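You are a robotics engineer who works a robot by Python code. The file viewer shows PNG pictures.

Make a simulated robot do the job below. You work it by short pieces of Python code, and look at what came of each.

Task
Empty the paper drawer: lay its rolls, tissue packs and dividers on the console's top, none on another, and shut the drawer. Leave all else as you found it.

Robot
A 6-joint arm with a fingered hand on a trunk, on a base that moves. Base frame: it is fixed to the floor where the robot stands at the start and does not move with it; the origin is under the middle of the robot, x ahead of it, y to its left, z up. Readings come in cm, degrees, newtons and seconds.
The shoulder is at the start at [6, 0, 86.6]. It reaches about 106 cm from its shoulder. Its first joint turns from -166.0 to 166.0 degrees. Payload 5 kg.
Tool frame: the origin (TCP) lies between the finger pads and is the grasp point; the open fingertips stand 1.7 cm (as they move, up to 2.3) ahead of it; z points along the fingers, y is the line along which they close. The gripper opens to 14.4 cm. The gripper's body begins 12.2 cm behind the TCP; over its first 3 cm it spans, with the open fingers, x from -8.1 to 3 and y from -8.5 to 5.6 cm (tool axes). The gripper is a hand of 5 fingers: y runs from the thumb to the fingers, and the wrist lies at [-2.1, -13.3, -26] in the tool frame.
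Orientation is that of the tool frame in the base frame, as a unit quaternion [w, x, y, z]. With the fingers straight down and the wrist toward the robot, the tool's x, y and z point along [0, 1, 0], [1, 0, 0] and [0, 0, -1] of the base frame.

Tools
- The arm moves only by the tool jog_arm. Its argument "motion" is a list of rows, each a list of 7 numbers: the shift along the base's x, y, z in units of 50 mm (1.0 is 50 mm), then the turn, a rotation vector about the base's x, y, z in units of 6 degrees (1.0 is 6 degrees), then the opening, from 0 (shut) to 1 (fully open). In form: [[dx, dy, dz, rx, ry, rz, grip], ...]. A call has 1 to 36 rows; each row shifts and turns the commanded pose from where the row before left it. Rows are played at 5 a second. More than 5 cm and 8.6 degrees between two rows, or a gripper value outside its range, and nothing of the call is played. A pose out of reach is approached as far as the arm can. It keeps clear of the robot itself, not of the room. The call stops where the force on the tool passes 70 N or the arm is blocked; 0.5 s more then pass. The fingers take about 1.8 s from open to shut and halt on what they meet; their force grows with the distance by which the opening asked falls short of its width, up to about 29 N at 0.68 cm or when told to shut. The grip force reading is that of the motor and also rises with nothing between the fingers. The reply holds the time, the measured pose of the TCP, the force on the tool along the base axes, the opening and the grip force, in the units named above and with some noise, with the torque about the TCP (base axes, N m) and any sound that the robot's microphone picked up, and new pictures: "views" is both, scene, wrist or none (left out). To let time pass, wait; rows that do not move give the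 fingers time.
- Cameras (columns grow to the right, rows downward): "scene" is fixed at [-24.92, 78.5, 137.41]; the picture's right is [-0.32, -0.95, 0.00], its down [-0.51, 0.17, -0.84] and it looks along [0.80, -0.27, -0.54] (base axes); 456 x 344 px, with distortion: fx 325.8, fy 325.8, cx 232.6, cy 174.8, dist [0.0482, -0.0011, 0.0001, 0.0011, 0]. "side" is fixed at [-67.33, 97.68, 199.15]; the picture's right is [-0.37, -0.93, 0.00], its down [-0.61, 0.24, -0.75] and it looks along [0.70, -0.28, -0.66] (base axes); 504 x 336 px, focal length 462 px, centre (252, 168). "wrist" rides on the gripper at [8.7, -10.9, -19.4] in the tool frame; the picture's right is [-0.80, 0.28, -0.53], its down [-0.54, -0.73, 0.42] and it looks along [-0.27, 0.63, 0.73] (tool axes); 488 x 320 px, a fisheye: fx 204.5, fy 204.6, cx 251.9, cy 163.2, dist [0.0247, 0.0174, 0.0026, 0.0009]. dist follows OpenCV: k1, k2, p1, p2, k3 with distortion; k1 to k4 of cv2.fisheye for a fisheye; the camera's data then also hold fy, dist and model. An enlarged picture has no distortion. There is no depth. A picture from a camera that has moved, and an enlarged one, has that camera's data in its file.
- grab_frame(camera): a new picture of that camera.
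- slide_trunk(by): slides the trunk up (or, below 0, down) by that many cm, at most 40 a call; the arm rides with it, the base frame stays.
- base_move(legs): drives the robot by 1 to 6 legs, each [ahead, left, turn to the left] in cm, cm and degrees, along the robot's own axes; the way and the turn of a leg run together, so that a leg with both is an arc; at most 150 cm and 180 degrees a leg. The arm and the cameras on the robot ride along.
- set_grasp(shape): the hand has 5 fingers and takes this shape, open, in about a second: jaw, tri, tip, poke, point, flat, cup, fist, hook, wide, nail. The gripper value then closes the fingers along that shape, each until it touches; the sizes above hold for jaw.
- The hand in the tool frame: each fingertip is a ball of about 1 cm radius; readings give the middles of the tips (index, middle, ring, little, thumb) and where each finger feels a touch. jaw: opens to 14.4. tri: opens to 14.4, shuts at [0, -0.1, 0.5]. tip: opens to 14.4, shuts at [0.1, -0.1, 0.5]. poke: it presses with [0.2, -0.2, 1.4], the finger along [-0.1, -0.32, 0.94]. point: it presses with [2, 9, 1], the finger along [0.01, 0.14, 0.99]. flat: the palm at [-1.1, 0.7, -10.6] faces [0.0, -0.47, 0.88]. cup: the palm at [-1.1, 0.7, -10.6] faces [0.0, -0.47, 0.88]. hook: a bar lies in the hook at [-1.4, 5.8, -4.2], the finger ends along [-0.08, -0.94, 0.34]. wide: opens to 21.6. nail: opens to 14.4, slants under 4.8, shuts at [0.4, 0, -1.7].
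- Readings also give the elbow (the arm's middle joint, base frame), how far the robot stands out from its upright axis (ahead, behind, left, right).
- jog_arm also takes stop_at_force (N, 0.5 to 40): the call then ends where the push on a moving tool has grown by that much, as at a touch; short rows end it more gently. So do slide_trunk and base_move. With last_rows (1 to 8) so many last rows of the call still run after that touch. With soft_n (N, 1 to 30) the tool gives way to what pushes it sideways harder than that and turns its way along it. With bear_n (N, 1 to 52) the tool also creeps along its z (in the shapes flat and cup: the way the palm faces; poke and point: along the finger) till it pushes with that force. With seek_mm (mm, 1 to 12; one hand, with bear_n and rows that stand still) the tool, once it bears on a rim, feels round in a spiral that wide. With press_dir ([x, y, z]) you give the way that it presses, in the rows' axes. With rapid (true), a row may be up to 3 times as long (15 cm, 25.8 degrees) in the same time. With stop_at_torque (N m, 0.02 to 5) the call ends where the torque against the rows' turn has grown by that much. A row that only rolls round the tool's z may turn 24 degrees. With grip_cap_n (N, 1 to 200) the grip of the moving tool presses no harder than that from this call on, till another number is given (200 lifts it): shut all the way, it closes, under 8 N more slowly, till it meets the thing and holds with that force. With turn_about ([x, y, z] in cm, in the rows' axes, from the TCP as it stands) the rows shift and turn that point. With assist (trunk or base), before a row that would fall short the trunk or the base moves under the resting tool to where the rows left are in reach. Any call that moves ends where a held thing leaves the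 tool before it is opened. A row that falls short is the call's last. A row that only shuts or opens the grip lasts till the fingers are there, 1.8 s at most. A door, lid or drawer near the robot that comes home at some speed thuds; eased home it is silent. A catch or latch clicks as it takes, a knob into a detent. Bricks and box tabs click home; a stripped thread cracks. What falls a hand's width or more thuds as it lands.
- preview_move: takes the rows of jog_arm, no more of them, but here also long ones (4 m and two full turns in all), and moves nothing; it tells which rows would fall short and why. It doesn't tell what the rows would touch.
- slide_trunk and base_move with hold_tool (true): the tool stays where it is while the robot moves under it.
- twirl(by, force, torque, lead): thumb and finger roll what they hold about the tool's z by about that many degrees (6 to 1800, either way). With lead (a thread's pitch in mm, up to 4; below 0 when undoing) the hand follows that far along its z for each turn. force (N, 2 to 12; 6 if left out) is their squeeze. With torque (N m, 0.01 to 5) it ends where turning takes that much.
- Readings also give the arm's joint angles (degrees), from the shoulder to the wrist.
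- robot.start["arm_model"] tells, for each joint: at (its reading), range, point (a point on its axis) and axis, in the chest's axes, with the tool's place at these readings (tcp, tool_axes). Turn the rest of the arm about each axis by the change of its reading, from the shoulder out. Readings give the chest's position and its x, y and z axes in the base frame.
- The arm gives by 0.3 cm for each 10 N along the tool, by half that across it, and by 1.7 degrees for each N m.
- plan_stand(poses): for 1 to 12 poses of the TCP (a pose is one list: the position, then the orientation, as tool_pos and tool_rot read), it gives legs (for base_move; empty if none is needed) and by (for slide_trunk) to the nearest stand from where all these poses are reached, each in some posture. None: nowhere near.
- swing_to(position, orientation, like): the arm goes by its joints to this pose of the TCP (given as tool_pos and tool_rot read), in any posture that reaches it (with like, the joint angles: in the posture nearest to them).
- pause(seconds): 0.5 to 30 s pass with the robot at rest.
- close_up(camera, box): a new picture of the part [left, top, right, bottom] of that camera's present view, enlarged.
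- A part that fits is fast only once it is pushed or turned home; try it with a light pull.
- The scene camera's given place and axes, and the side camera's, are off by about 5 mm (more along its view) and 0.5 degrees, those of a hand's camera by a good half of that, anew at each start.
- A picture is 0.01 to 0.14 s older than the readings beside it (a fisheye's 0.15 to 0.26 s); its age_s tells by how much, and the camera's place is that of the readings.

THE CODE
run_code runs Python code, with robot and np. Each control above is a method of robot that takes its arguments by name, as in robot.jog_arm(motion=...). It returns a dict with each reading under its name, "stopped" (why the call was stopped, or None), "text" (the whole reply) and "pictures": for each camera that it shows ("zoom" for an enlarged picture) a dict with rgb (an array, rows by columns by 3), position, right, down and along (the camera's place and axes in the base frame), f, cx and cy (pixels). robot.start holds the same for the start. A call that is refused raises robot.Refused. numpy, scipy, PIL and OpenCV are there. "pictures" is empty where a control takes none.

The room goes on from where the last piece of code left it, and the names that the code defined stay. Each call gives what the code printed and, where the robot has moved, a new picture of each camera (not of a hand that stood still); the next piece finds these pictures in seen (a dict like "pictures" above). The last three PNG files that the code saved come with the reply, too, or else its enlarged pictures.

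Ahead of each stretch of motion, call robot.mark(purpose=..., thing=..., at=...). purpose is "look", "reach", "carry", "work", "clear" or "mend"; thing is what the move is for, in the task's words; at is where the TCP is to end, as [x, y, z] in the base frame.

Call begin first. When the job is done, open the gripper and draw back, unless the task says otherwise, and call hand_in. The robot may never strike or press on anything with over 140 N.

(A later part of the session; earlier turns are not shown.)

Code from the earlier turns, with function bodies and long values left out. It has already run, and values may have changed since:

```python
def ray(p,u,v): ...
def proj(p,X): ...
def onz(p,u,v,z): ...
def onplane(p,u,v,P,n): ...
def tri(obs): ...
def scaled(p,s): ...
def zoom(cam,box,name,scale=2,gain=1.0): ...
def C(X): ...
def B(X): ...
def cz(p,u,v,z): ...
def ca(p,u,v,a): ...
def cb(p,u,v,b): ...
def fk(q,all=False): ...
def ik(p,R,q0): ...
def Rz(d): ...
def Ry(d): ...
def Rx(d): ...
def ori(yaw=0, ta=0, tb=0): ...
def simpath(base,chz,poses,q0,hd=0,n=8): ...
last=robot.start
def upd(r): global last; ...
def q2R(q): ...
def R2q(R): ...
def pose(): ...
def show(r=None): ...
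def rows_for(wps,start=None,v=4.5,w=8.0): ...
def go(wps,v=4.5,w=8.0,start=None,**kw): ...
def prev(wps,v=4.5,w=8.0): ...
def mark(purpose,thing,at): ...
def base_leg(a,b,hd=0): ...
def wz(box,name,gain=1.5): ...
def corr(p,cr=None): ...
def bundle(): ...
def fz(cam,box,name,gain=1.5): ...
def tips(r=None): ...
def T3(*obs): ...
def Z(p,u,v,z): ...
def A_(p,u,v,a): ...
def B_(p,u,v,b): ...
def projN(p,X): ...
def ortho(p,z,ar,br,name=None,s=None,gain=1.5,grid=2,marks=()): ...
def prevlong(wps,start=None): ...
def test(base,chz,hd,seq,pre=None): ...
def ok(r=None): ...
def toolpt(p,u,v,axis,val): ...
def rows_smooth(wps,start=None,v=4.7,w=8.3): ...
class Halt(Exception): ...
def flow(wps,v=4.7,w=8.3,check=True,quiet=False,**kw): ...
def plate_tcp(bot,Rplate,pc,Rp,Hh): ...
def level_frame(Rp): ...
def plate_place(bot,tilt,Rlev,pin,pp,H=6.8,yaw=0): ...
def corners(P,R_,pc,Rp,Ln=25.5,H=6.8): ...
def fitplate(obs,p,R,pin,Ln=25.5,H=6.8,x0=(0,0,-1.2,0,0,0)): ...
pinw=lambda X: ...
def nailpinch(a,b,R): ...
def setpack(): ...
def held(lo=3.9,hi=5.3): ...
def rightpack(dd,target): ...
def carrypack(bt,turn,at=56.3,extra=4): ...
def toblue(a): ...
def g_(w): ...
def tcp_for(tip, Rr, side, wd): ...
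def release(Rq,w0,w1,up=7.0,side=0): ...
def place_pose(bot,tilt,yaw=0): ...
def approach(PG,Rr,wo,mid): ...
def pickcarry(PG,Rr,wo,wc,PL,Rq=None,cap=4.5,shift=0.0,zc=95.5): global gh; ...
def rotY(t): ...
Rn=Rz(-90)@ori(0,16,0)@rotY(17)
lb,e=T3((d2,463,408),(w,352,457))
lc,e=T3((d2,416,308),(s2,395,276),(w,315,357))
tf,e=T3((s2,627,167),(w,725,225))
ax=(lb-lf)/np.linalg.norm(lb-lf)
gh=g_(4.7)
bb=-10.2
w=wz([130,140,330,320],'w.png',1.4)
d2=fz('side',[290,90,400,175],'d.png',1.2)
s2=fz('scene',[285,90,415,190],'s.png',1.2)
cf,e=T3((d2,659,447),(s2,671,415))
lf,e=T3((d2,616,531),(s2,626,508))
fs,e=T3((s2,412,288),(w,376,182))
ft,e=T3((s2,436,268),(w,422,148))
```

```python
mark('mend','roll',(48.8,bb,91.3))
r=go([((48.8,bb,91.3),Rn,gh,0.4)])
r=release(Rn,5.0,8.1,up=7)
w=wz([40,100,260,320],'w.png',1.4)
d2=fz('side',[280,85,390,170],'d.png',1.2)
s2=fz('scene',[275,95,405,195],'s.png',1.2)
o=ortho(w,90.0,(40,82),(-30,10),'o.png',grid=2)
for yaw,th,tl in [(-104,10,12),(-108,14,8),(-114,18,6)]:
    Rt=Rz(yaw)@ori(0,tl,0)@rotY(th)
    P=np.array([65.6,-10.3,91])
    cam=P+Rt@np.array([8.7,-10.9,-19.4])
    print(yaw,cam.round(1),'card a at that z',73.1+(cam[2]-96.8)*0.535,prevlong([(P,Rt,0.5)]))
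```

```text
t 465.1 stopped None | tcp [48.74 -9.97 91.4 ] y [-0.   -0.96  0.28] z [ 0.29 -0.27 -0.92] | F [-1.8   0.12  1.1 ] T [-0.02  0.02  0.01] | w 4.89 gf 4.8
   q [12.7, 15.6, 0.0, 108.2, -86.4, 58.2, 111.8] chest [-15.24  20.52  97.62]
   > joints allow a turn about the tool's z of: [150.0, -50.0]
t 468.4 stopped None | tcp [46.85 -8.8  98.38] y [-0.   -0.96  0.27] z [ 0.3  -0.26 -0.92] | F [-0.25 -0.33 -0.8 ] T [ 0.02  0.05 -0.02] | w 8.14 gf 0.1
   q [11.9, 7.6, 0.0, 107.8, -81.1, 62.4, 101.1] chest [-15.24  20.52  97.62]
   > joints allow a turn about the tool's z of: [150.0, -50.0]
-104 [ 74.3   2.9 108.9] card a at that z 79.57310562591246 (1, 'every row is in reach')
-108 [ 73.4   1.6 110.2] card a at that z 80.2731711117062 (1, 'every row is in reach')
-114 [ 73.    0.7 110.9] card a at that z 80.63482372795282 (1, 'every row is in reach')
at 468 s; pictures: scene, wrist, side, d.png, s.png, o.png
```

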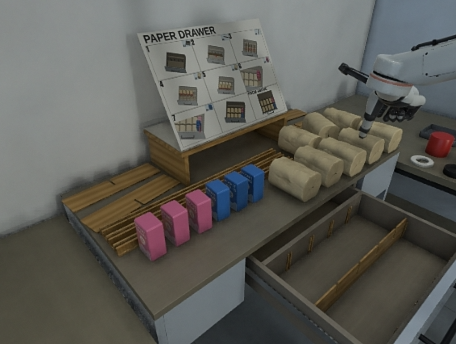

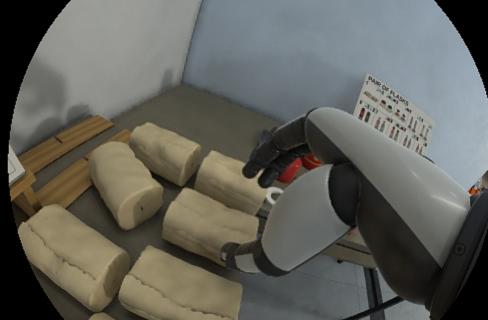

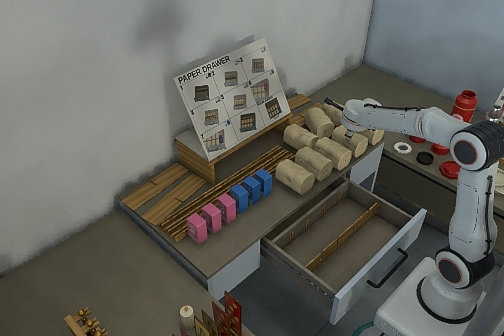

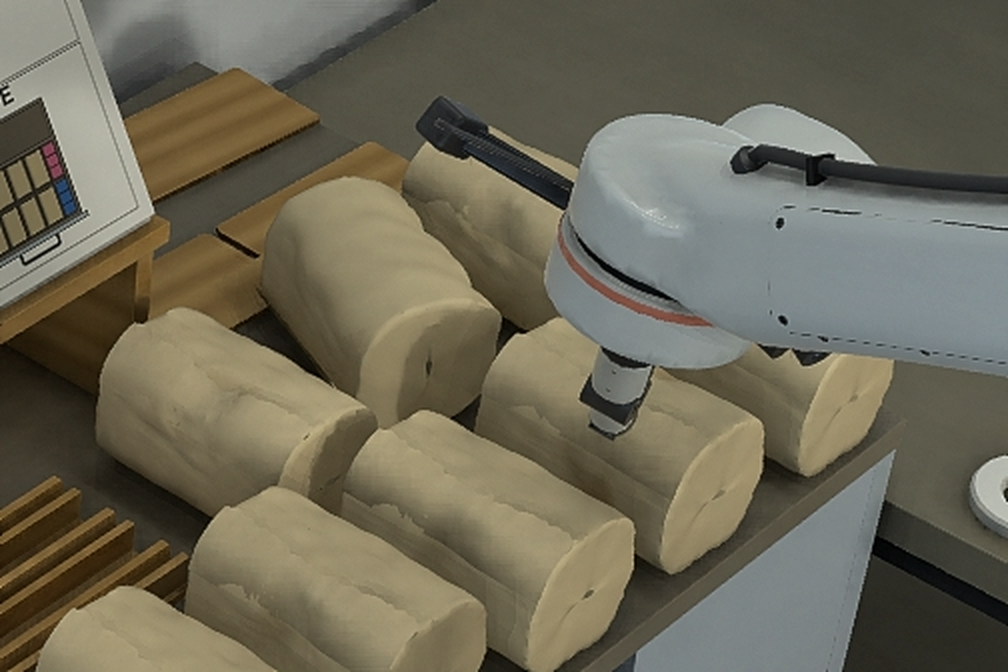

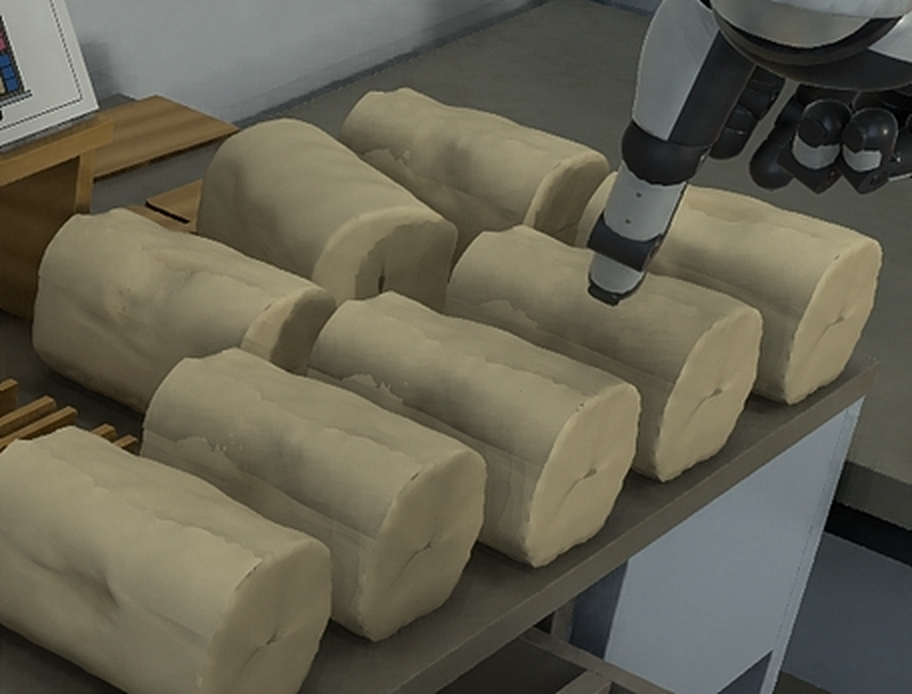

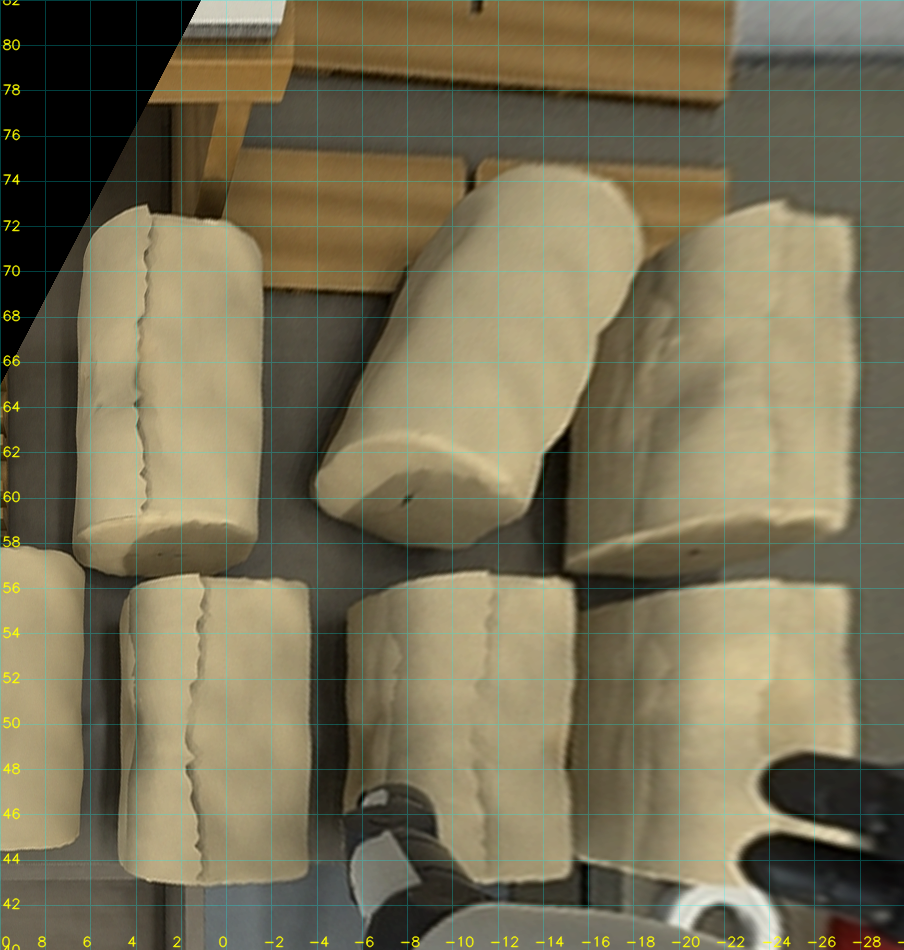

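```python
R1=Rz(-105)@ori(0,10,0)@rotY(13)
P1=np.array([65.35,-10.35,90.9])
mark('mend','roll',P1)
r=flow([((56,-9.5,99.5),Rz(-98)@ori(0,12,0)@rotY(15),g_(9.0)),(P1+np.array([-1.0,0,7]),R1,g_(9.2),3),(P1+np.array([-0.4,0,4.0]),R1,g_(9.2),2)])
r=go([(P1,R1,g_(9.2),0.55)],stop_at_force=6)
p,R=pose()
gh=g_(5.4)
if abs(p[2]-P1[2])<0.7:
    r=go([(P1,R1,gh),(P1,R1,gh),(P1,R1,gh),(P1,R1,gh)],grip_cap_n=4.8)
print([l for l in last['text'].split('\n') if 'touch' in l or 'fingertips' in l])
w=wz([130,140,330,320],'w.png',1.4)
d2=fz('side',[270,75,380,160],'d.png',1.2)
s2=fz('scene',[260,70,390,170],'s.png',1.2)
```

```text
t 470.8 stopped None | tcp [ 64.82 -10.28  94.65] y [-0.26 -0.95  0.17] z [ 0.17 -0.22 -0.96] | F [0.26 0.11 0.4 ] T [ 0.03 -0.    0.02] | w 9.27 gf 0.0
   q [9.4, 53.3, 0.0, 40.0, -78.5, 98.1, 74.5] chest [-15.02  20.44  97.66]
   > joints allow a turn about the tool's z of: [0.0, -70.0]
t 472.8 stopped None | tcp [ 65.45 -10.26  90.97] y [-0.25 -0.95  0.18] z [ 0.17 -0.22 -0.96] | F [ 0.51  0.43 -0.2 ] T [-0.02  0.05  0.02] | w 9.27 gf 0.1
   q [9.4, 54.7, 0.0, 43.0, -77.4, 94.0, 79.1] chest [-15.01  20.44  97.66]
   > joints allow a turn about the tool's z of: [10.0, -70.0]
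t 474.1 stopped None | tcp [ 65.29 -10.38  91.  ] y [-0.26 -0.95  0.17] z [ 0.17 -0.22 -0.96] | F [0.47 0.34 0.4 ] T [-0.    0.02  0.01] | w 5.83 gf 5.3
   q [9.5, 54.9, 0.0, 42.6, -77.6, 94.6, 79.0] chest [-15.02  20.43  97.66]
   > mean force: [-0.01, -0.16, 0.0]
   > joints allow a turn about the tool's z of: [10.0, -70.0]
['fingertips: [[1.23, 3.78, 0.58], [-1.12, 3.54, 0.48], [-3.47, -0.93, -8.39], [-5.12, -1.01, -9.16], [0.03, -4.42, 0.4]]']
at 474 s; pictures: scene, wrist, side, w.png, d.png, s.png
```

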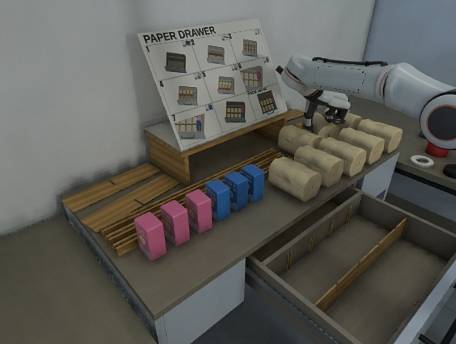

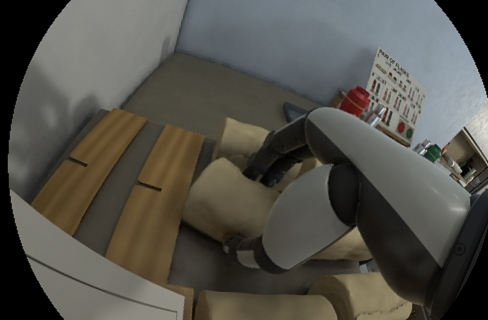

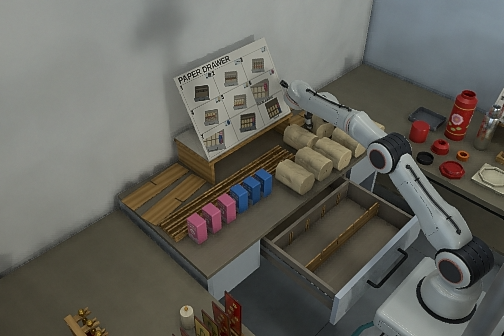

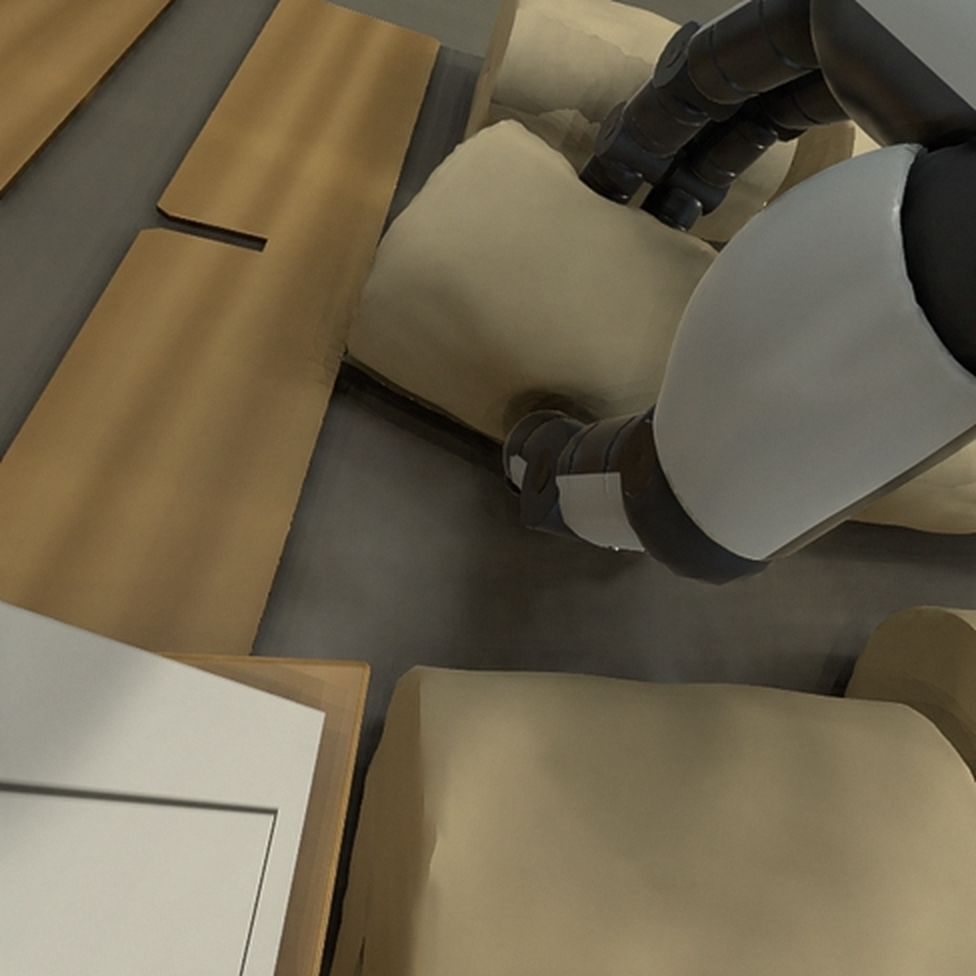

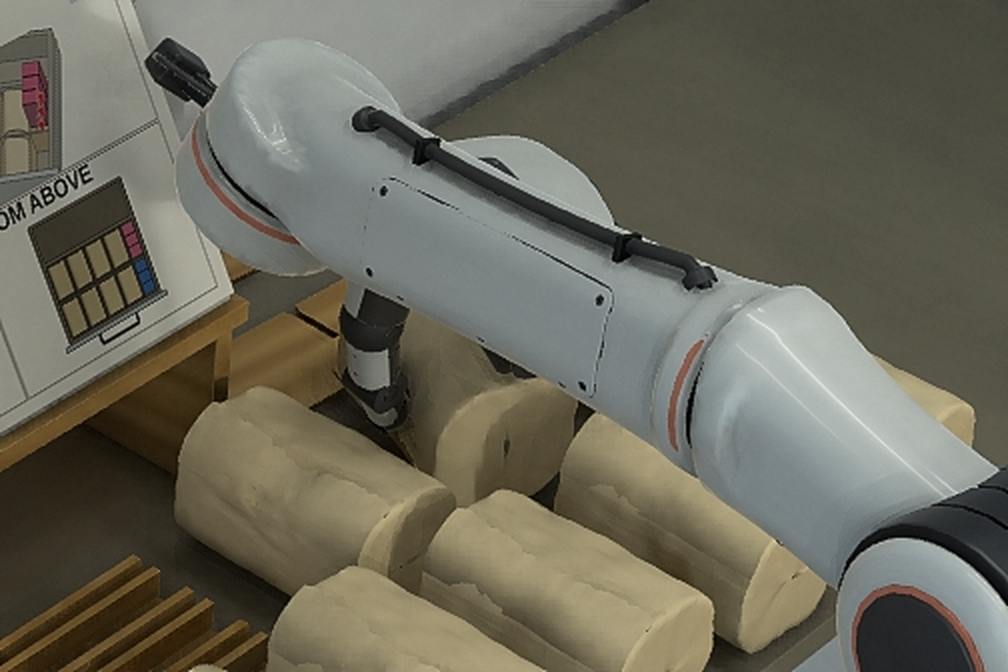

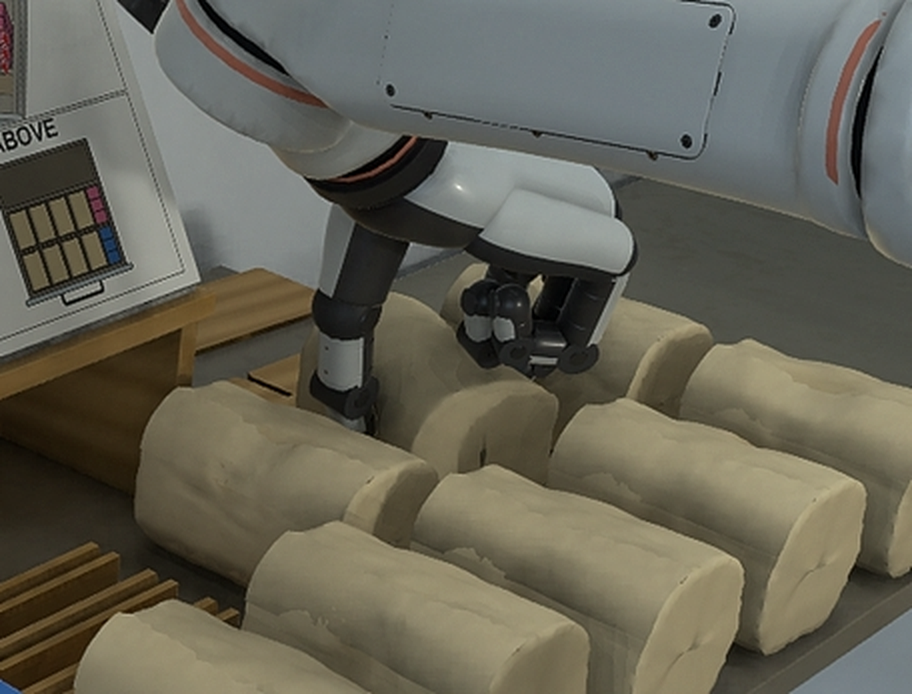

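```python
R1b=Rz(-85)@ori(0,10,0)@rotY(13)
P1b=np.array([63.8,-9.3,90.85])
mark('mend','roll',P1b)
r=go([(P1+np.array([-0.3,0.15,1.1]),Rz(-103)@ori(0,10,0)@rotY(13),gh,0.6),(P1b+np.array([0.2,-0.1,1.2]),Rz(-87)@ori(0,10,0)@rotY(13),gh,0.45),(P1b,R1b,gh,0.45)])
w=wz([130,140,330,320],'w.png',1.4)
d2=fz('side',[270,75,380,160],'d.png',1.2)
s2=fz('scene',[260,70,390,170],'s.png',1.2)
```

```text
t 476.2 stopped None | tcp [63.89 -9.49 90.85] y [ 0.09 -0.98  0.17] z [ 0.24 -0.14 -0.96] | F [ 0.37 -0.16  2.7 ] T [ 0.    0.   -0.02] | w 5.28 gf 0.7
   q [11.8, 37.8, 0.0, 71.7, -69.2, 63.5, 85.1] chest [-15.06  20.43  97.66]
   > joints allow a turn about the tool's z of: [40.0, -50.0]
at 476 s; pictures: scene, wrist, side, w.png, d.png, s.png
```

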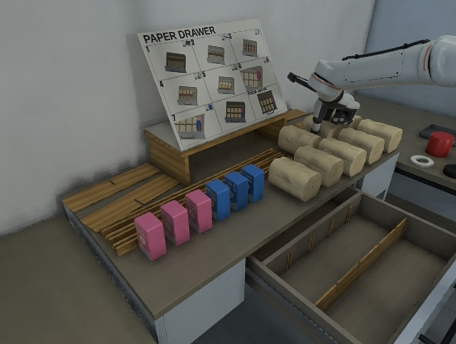

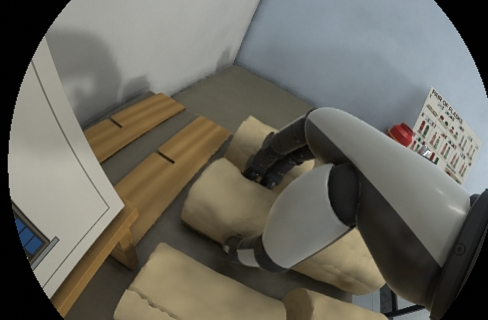

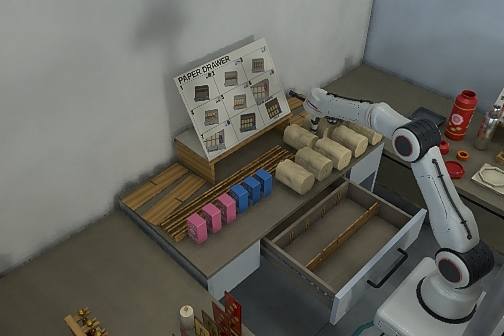

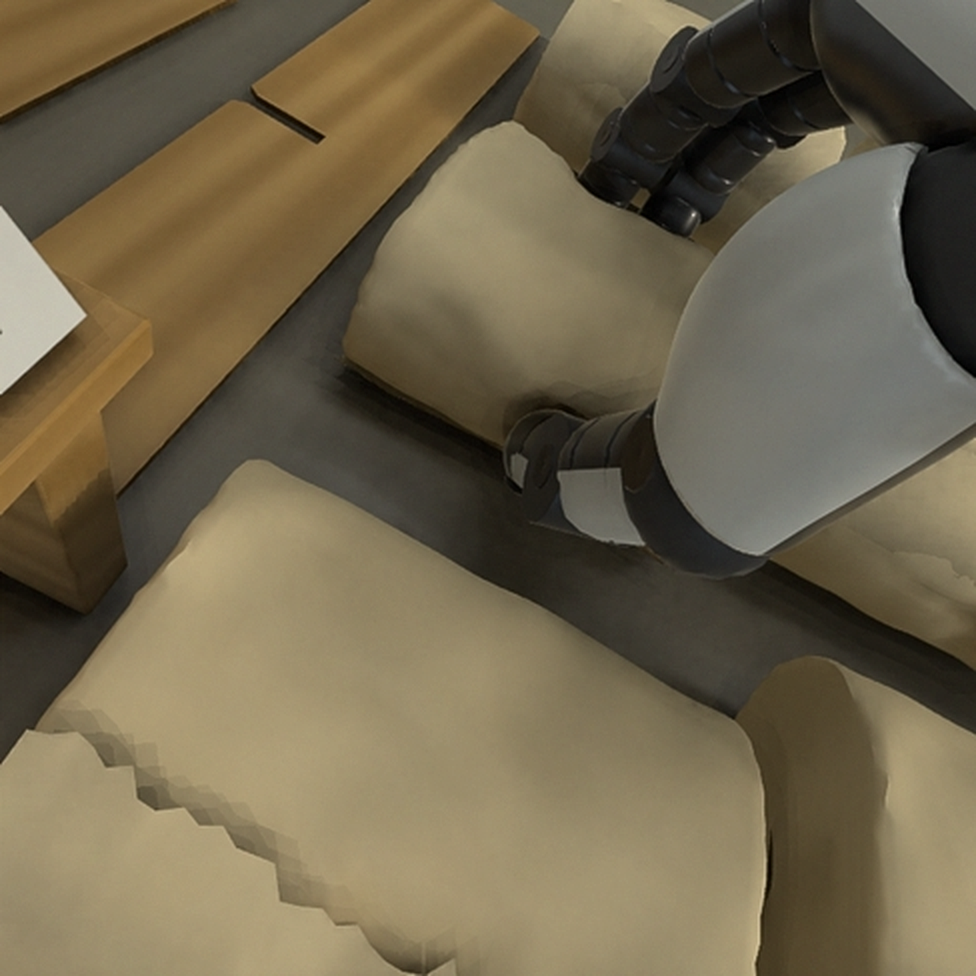

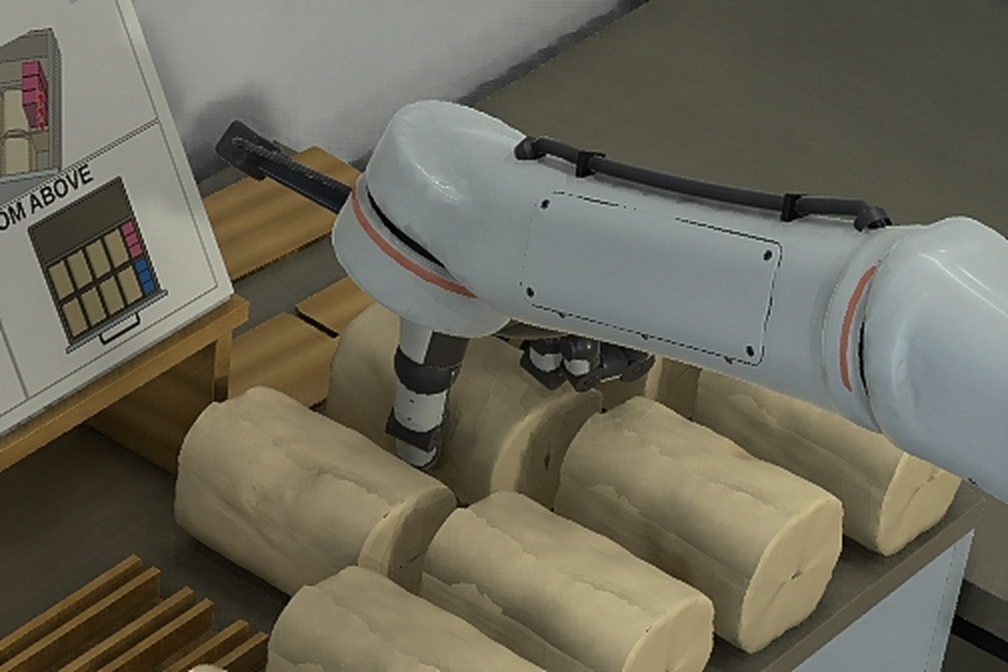

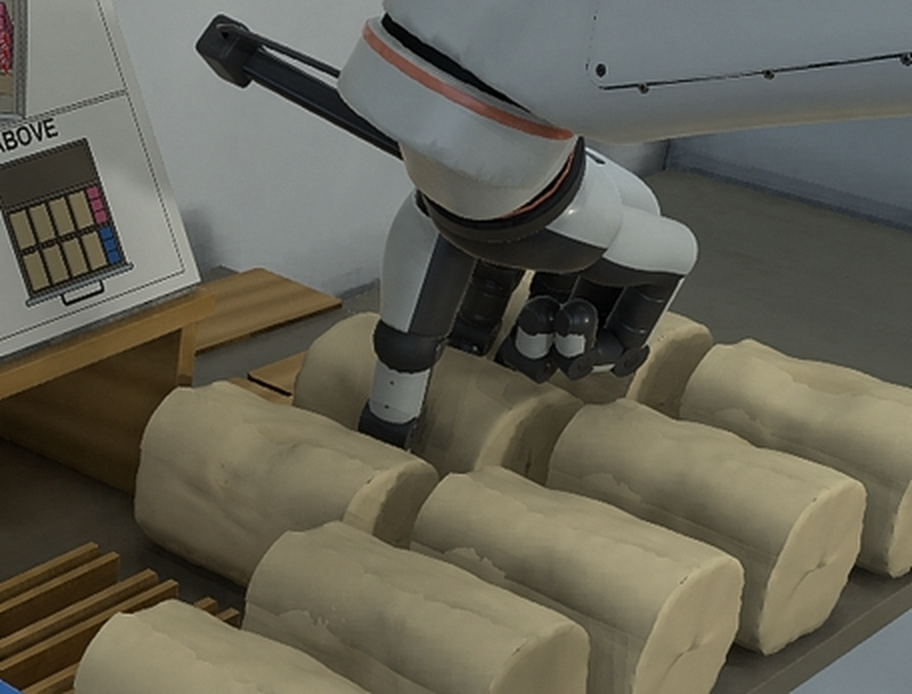

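```python
r=release(R1b,5.4,8.8,up=7.5)
w=wz([40,100,260,320],'w.png',1.4)
o=ortho(w,90.0,(40,82),(-30,12),'o.png',grid=2)
d2=fz('side',[280,85,390,170],'d.png',1.2)
d3=fz('side',[340,200,504,336],'d3.png',1.6)
print(last['stands out'],last['robot x, y, heading'])
```

```text
t 479.5 stopped None | tcp [61.91 -8.64 98.39] y [ 0.09 -0.98  0.18] z [ 0.24 -0.15 -0.96] | F [-0.28 -0.64  1.2 ] T [0.02 0.   0.  ] | w 8.86 gf 0.0
   q [11.2, 31.5, 0.0, 71.2, -68.5, 69.4, 77.6] chest [-15.05  20.43  97.66]
   > joints allow a turn about the tool's z of: [40.0, -50.0]
[81.1, 31.9, 31.9, 38.3] [-22.24, 12.6, 23.4]
at 480 s; pictures: scene, wrist, side, o.png, d.png, d3.png
```

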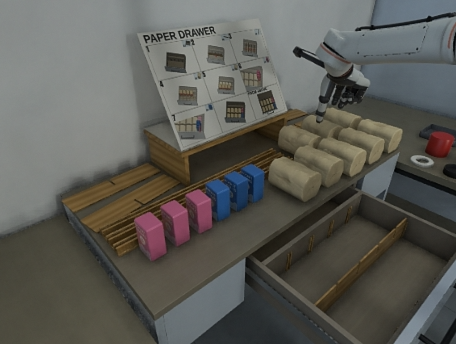

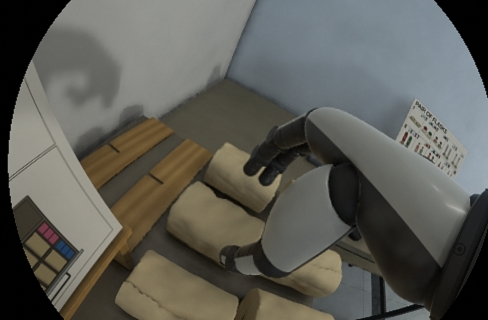

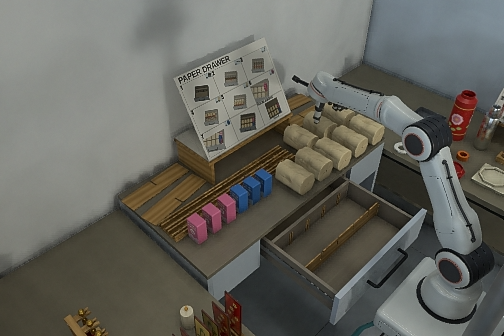

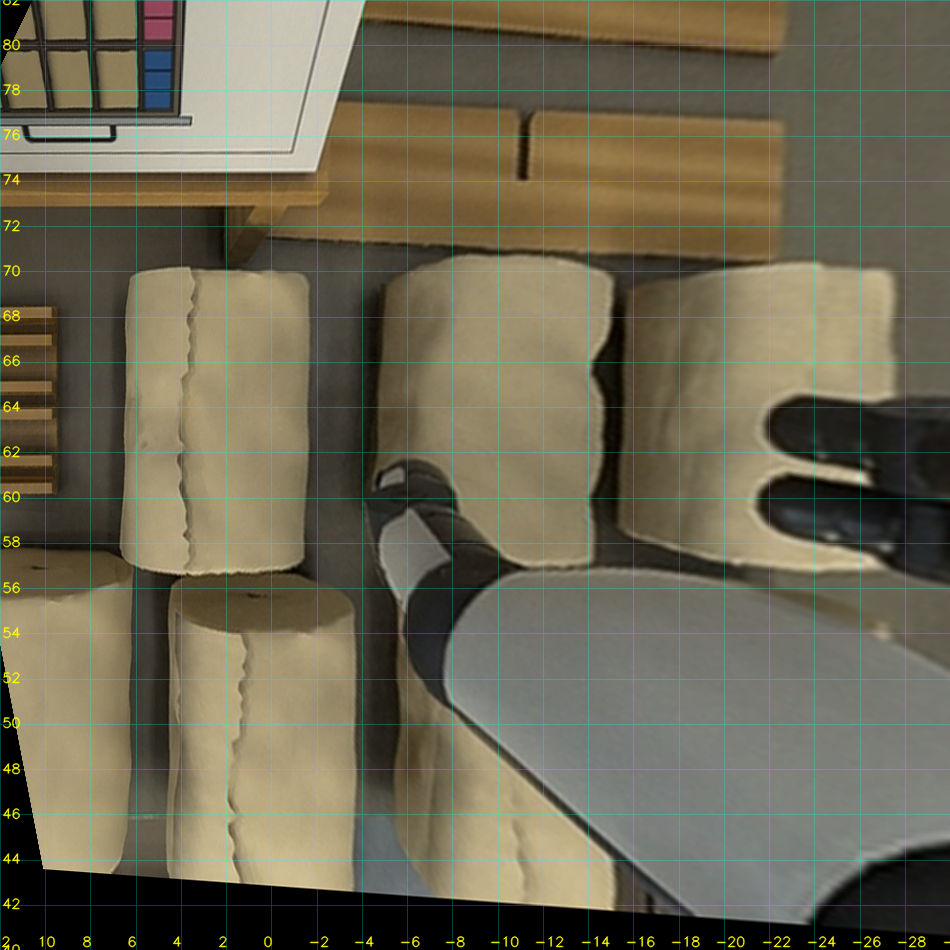

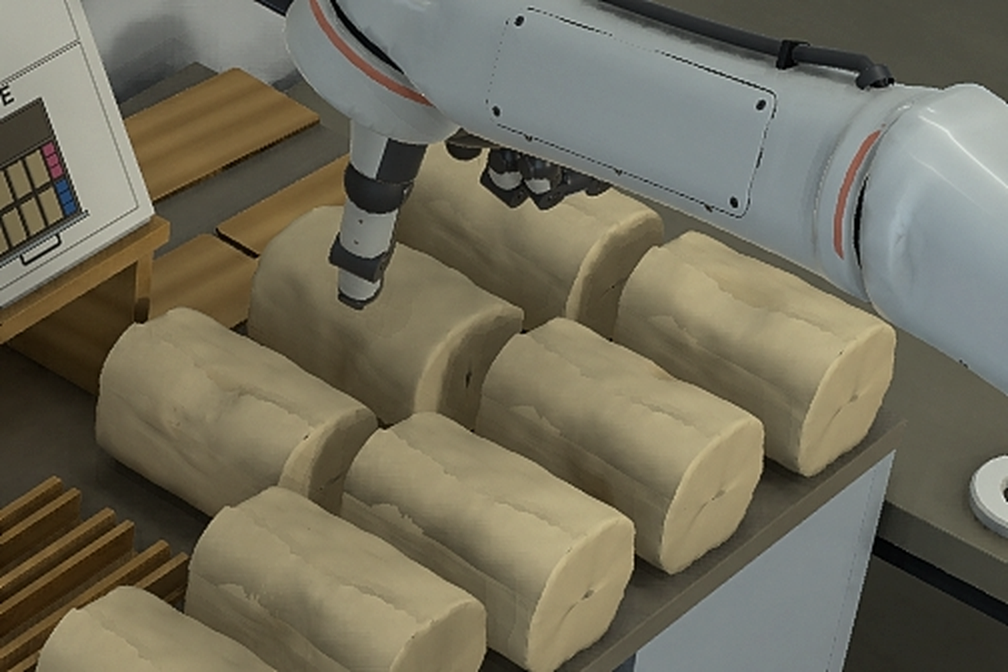

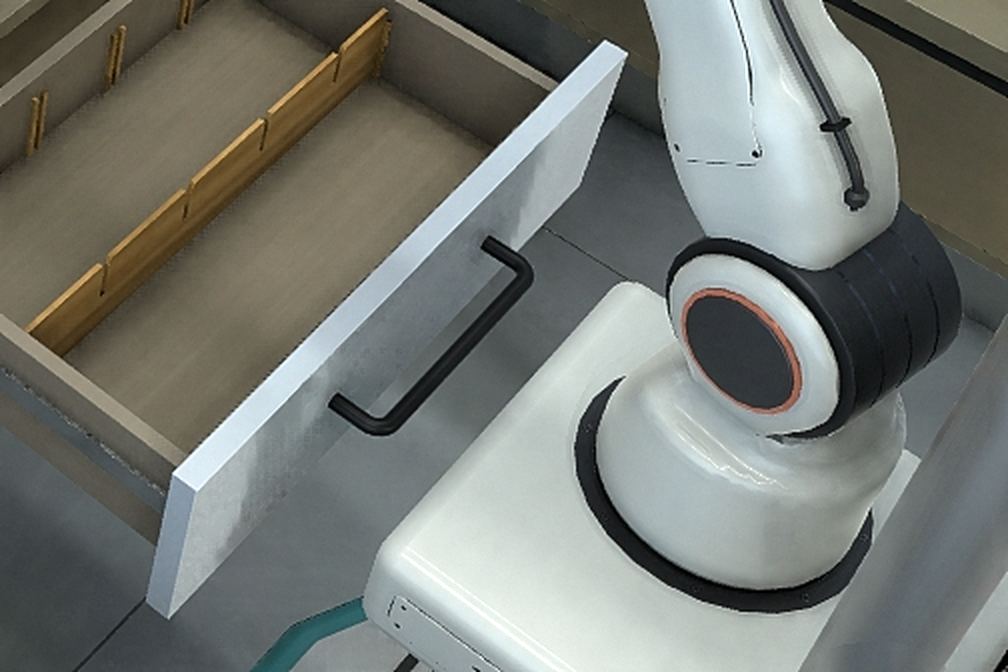

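```python
mark('reach','divider',(27.85,21,78))
leg=base_leg(-30.5,20.4,0); print(leg)
assert abs(leg[0]+15.2)<1 and abs(leg[1])<1 and abs(leg[2])<1.5
r=upd(robot.base_move(legs=[leg])); show()
R0=ori(0,0,0)
W=[((38,2,98.5),Rz(-55)@ori(0,3,0),g_(5)),((29,18,92),ori(-5,0,0),g_(2.6)),((27.8,21,86),R0,g_(2.6)),((27.8,21,82.5),R0,g_(2.6),2.5)]
prev(W)
prev(W+[((27.8,21,77.6),R0,g_(2.6),1)])
```

```text
[-15.021982285008692, 0.08384510483551981, -0.1999999999999993]
t 481.2 stopped None | tcp [46.8  -8.78 98.38] y [ 0.08 -0.98  0.18] z [ 0.24 -0.15 -0.96] | F [-0.35  0.7   0.6 ] T [0.01 0.01 0.02] | w 8.86 gf 0.1
   q [11.2, 31.5, 0.0, 71.2, -68.6, 69.4, 77.7] chest [-30.16  20.49  97.61]
16 every row is in reach
fingertips at the last pose, as now bent (base frame): [[21.7, 33.5, 81.8], [22.7, 31.3, 81.8], [17.7, 26.6, 90.3], [18.1, 25.1, 91.1], [12.1, 28.1, 82.0]]
21 every row is in reach
fingertips at the last pose, as now bent (base frame): [[21.7, 33.5, 76.9], [22.7, 31.3, 76.9], [17.7, 26.6, 85.4], [18.1, 25.1, 86.2], [12.1, 28.1, 77.1]]
at 481 s; pictures: scene, wrist, side
```

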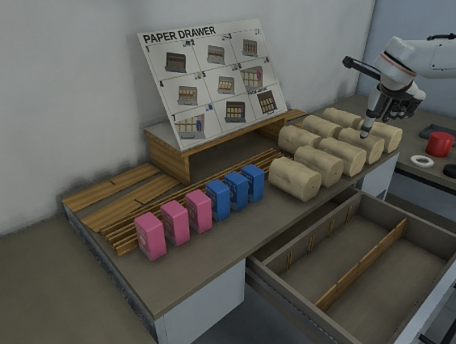

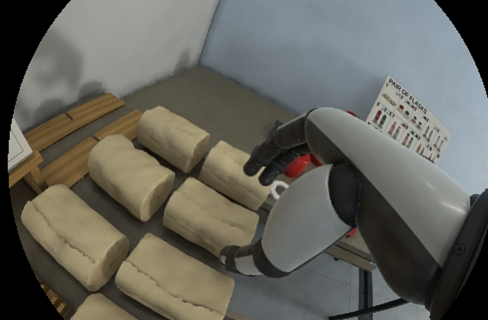

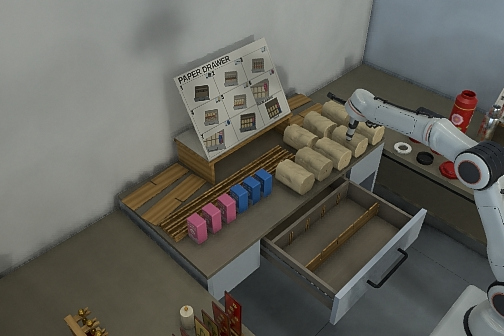

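```python
RP=ori(0,48,0)
W2=[((27.8,21,77.9),R0,0),((27.8,21,88),R0,0),((29,27,95),ori(0,8,0),0),((38,45,96),ori(0,36,0),0),((45,47,93.5),RP,0),((47,47,90),RP,0)]
prev(W+W2)
mark('reach','divider',(27.85,21,78))
r=flow(W,grip_cap_n=200)
w=wz([60,100,380,320],'w.png',1.3)
d=fz('side',[285,175,415,290],'d.png',1.3)
for t in tips(): print(np.round(C(t),2))
```

```text
32 every row is in reach
fingertips at the last pose, as now bent (base frame): [[27.9, 64.4, 93.5], [28.9, 62.2, 93.5], [20.0, 55.9, 94.4], [20.0, 54.2, 94.8], [21.5, 60.4, 85.5]]
t 485.1 stopped None | tcp [27.71 21.06 82.45] y [ 1. -0. -0.] z [-0.  0. -1.] | F [ 1.05 -0.34 -0.4 ] T [ 0.01 -0.   -0.02] | w 2.43 gf 0.1
   q [2.3, 2.3, 0.0, 129.2, 4.3, 13.5, -12.8] chest [-30.14  20.64  97.59]
   > joints allow a turn about the tool's z of: [0.0, 0.0]
[29.99 22.32 81.89]
[30.   19.88 81.89]
[26.65 17.51 90.25]
[26.48 15.93 91.22]
[25.27 21.08 82.05]
at 485 s; pictures: scene, wrist, side, w.png, d.png
```

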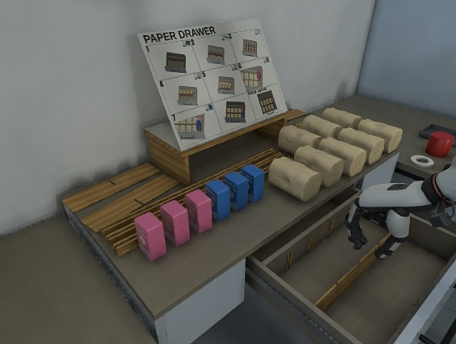

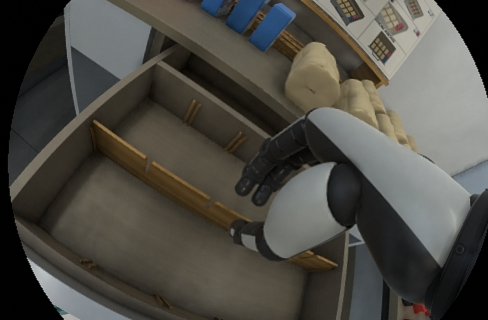

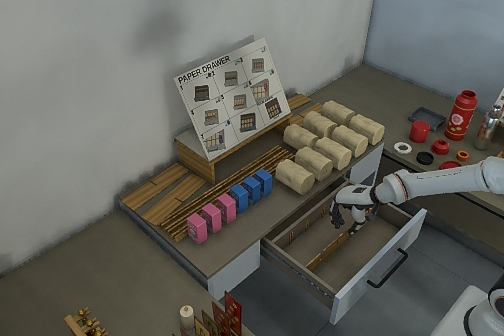

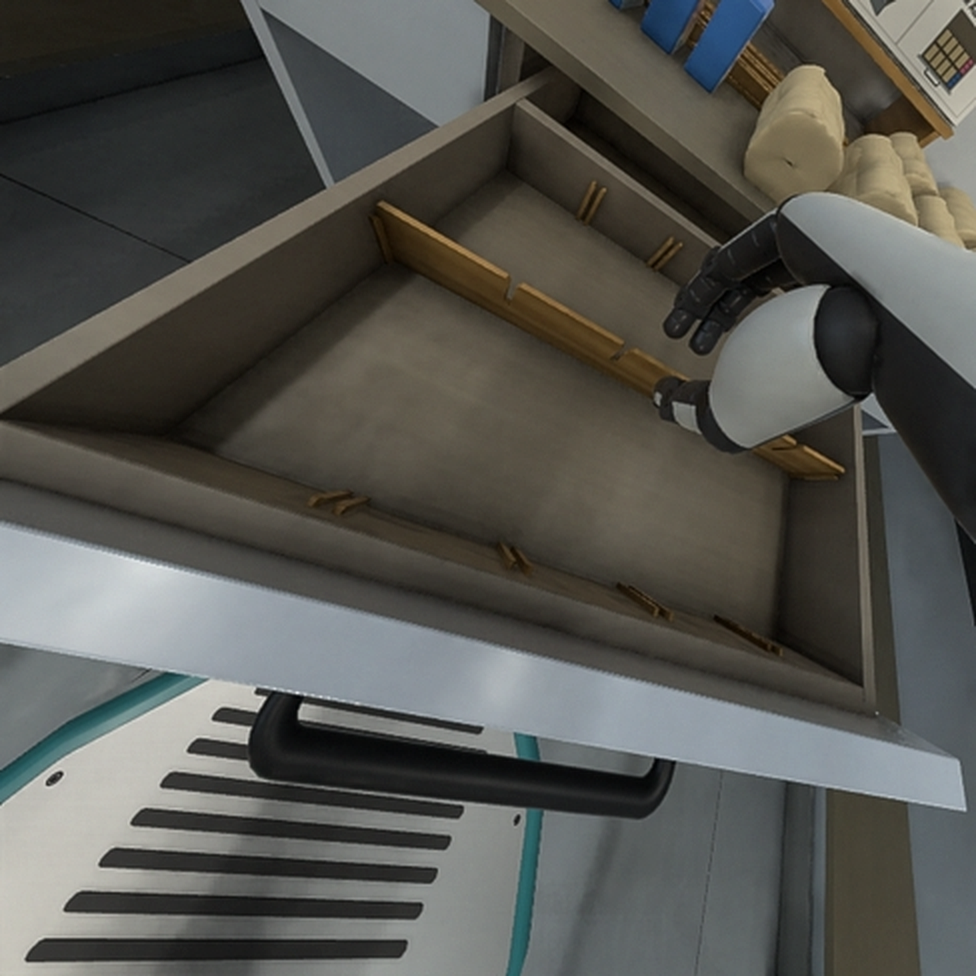

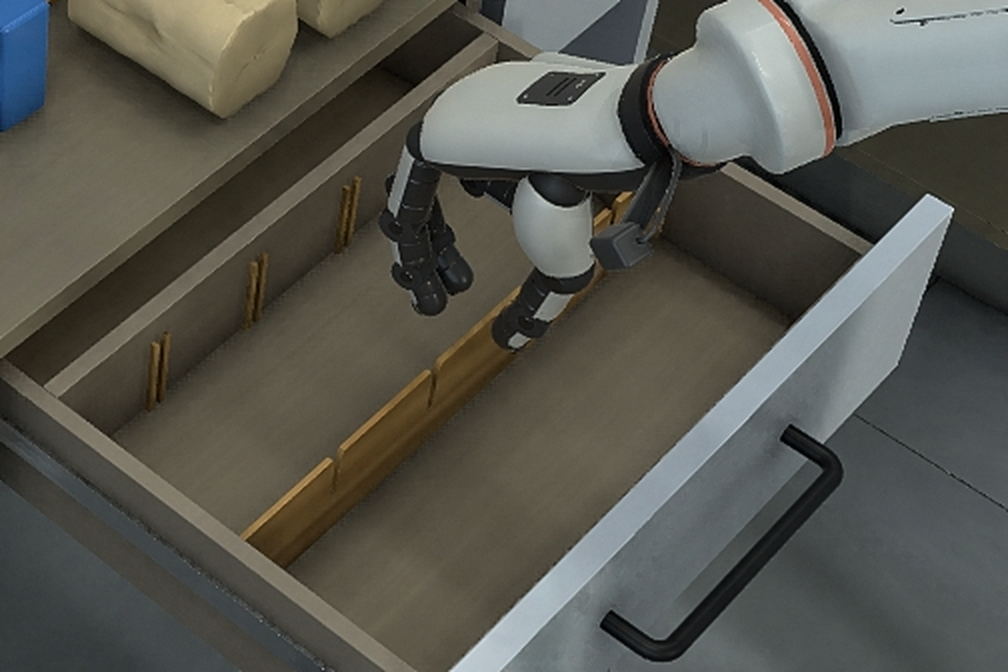

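```python
eL=Z(w,381,203,79.4); eM=Z(w,610,335,79.4); eR=Z(w,843,472,79.4)
print(eL,eM,eR,np.linalg.norm(eL-eR))
ad=(eL[0]+eR[0]+2*eM[0])/4
assert 27.3<ad<28.4
PG=np.array([ad+0.3,20.95,78.0])
mark('reach','divider',PG)
r=go([(np.array([ad+0.1,20.95,80.2]),R0,g_(2.6),1.2),(PG,R0,g_(2.3),0.8)])
r=go([(PG,R0,0),(PG,R0,0),(PG,R0,0)],grip_cap_n=22)
print([l for l in last['text'].split('\n') if 'touch' in l or 'fingertips' in l])
assert last['grasp_force']>15
mark('carry','divider',(47,47,90))
r=go([(PG+np.array([0,0,1.2]),R0,0,0.6),(PG+np.array([0,0,5]),R0,0,1.3),(PG+np.array([0,0,9]),R0,0,2),(PG+np.array([0,1.5,15]),R0,0,3)])
w=wz([40,60,400,320],'w.png',1.3)
d=fz('side',[275,140,425,280],'d.png',1.3)
s=fz('scene',[280,130,456,300],'s.png',1.3)
print([l for l in last['text'].split('\n') if 'touch' in l or 'fingertips' in l])
```

```text
[27.66 41.52 79.4 ] [27.71 25.78 79.4 ] [27.54  0.41 79.4 ] 41.106899733087275
t 486.4 stopped None | tcp [28.06 20.81 77.98] y [ 1. -0. -0.] z [-0.  0. -1.] | F [-0.46  0.2   0.9 ] T [-0.03  0.01  0.  ] | w 2.25 gf 0.1
   q [2.4, 7.9, 0.0, 130.4, 17.1, 5.9, -21.9] chest [-30.12  20.65  97.59]
   > joints allow a turn about the tool's z of: [0.0, 0.0]
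t 487.4 stopped None | tcp [27.93 21.05 78.16] y [1.   0.01 0.01] z [ 0.01 -0.   -1.  ] | F [ 0.33 -0.25  1.4 ] T [ 0.01 -0.01 -0.01] | w 0.0 gf 11.3
   q [2.1, 7.5, 0.0, 130.8, 17.1, 5.3, -22.0] chest [-30.14  20.64  97.59]
   > mean force: [-0.3, -0.05, 0.22]
   > touch: [[1.27, 0.11, 0.67], [-1.1, 0.12, 0.58], -, -, [0.08, -0.33, 0.54]]
   > joints allow a turn about the tool's z of: [0.0, 0.0]
['fingertips: [[1.29, 0.86, 0.69], [-1.19, 1.02, 0.6], [-3.54, -1.05, -7.8], [-5.12, -1.22, -8.78], [0.04, -1.24, 0.46]]', 'touch: [[1.27, 0.11, 0.67], [-1.1, 0.12, 0.58], -, -, [0.08, -0.33, 0.54]]']
Traceback (most recent call last):
  File "code153", line 10, in <module>
    assert last['grasp_force']>15
           ^^^^^^^^^^^^^^^^^^^^^^
AssertionError
at 487 s; pictures: scene, wrist, side
```

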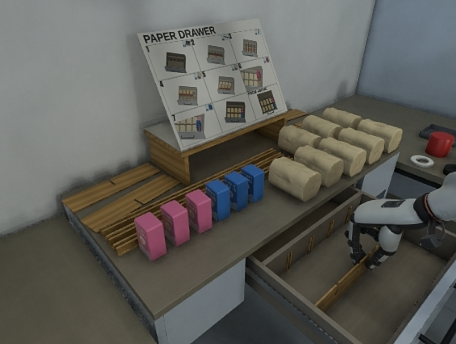

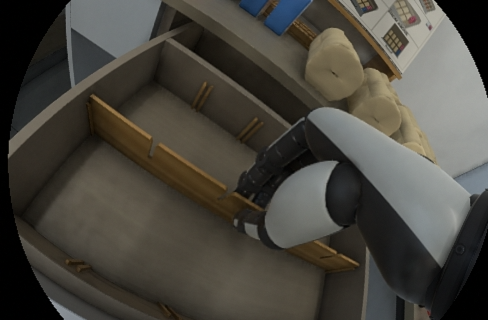

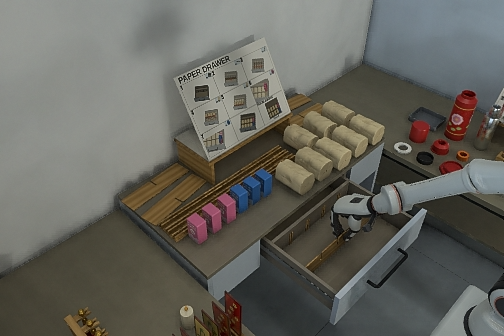

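```python
w3=wz([140,0,330,150],'w3.png',2.5)
mark('carry','divider',(47,47,90))
r=go([(PG+np.array([0,0,1.2]),R0,0,0.6),(PG+np.array([0,0,5]),R0,0,1.3),(PG+np.array([0,0,9]),R0,0,2),(PG+np.array([0,1.5,15]),R0,0,3)])
w=wz([40,60,400,320],'w.png',1.3)
d=fz('side',[275,140,425,280],'d.png',1.3)
s=fz('scene',[280,130,456,300],'s.png',1.3)
from PIL import Image
Image.open('w3.png').save('w3.png')
Image.open('w.png').save('w.png')
Image.open('d.png').save('d.png')
print([l for l in last['text'].split('\n') if 'touch' in l or 'fingertips' in l])
```

```text
t 490.5 stopped None | tcp [28.04 22.81 92.76] y [ 1.   -0.   -0.01] z [-0.01  0.   -1.  ] | F [-0.38 -1.14 -0.9 ] T [-0.01 -0.02  0.03] | w 0.0 gf 22.2
   q [-0.2, -5.9, 0.0, 121.6, -7.9, 32.2, -8.3] chest [-30.14  20.64  97.59]
   > touch: [[1.16, 0.15, 0.56], [-1.32, 0.17, 0.52], -, -, [0.06, -0.3, 0.33]]
   > joints allow a turn about the tool's z of: [0.0, 0.0]
['fingertips: [[1.18, 0.78, 0.6], [-1.29, 0.89, 0.5], [-3.59, -0.68, -9.2], [-5.16, -0.8, -9.96], [-0.07, -1.14, 0.4]]', 'touch: [[1.16, 0.15, 0.56], [-1.32, 0.17, 0.52], -, -, [0.06, -0.3, 0.33]]']
at 491 s; pictures: scene, wrist, side, w3.png, w.png, d.png
```

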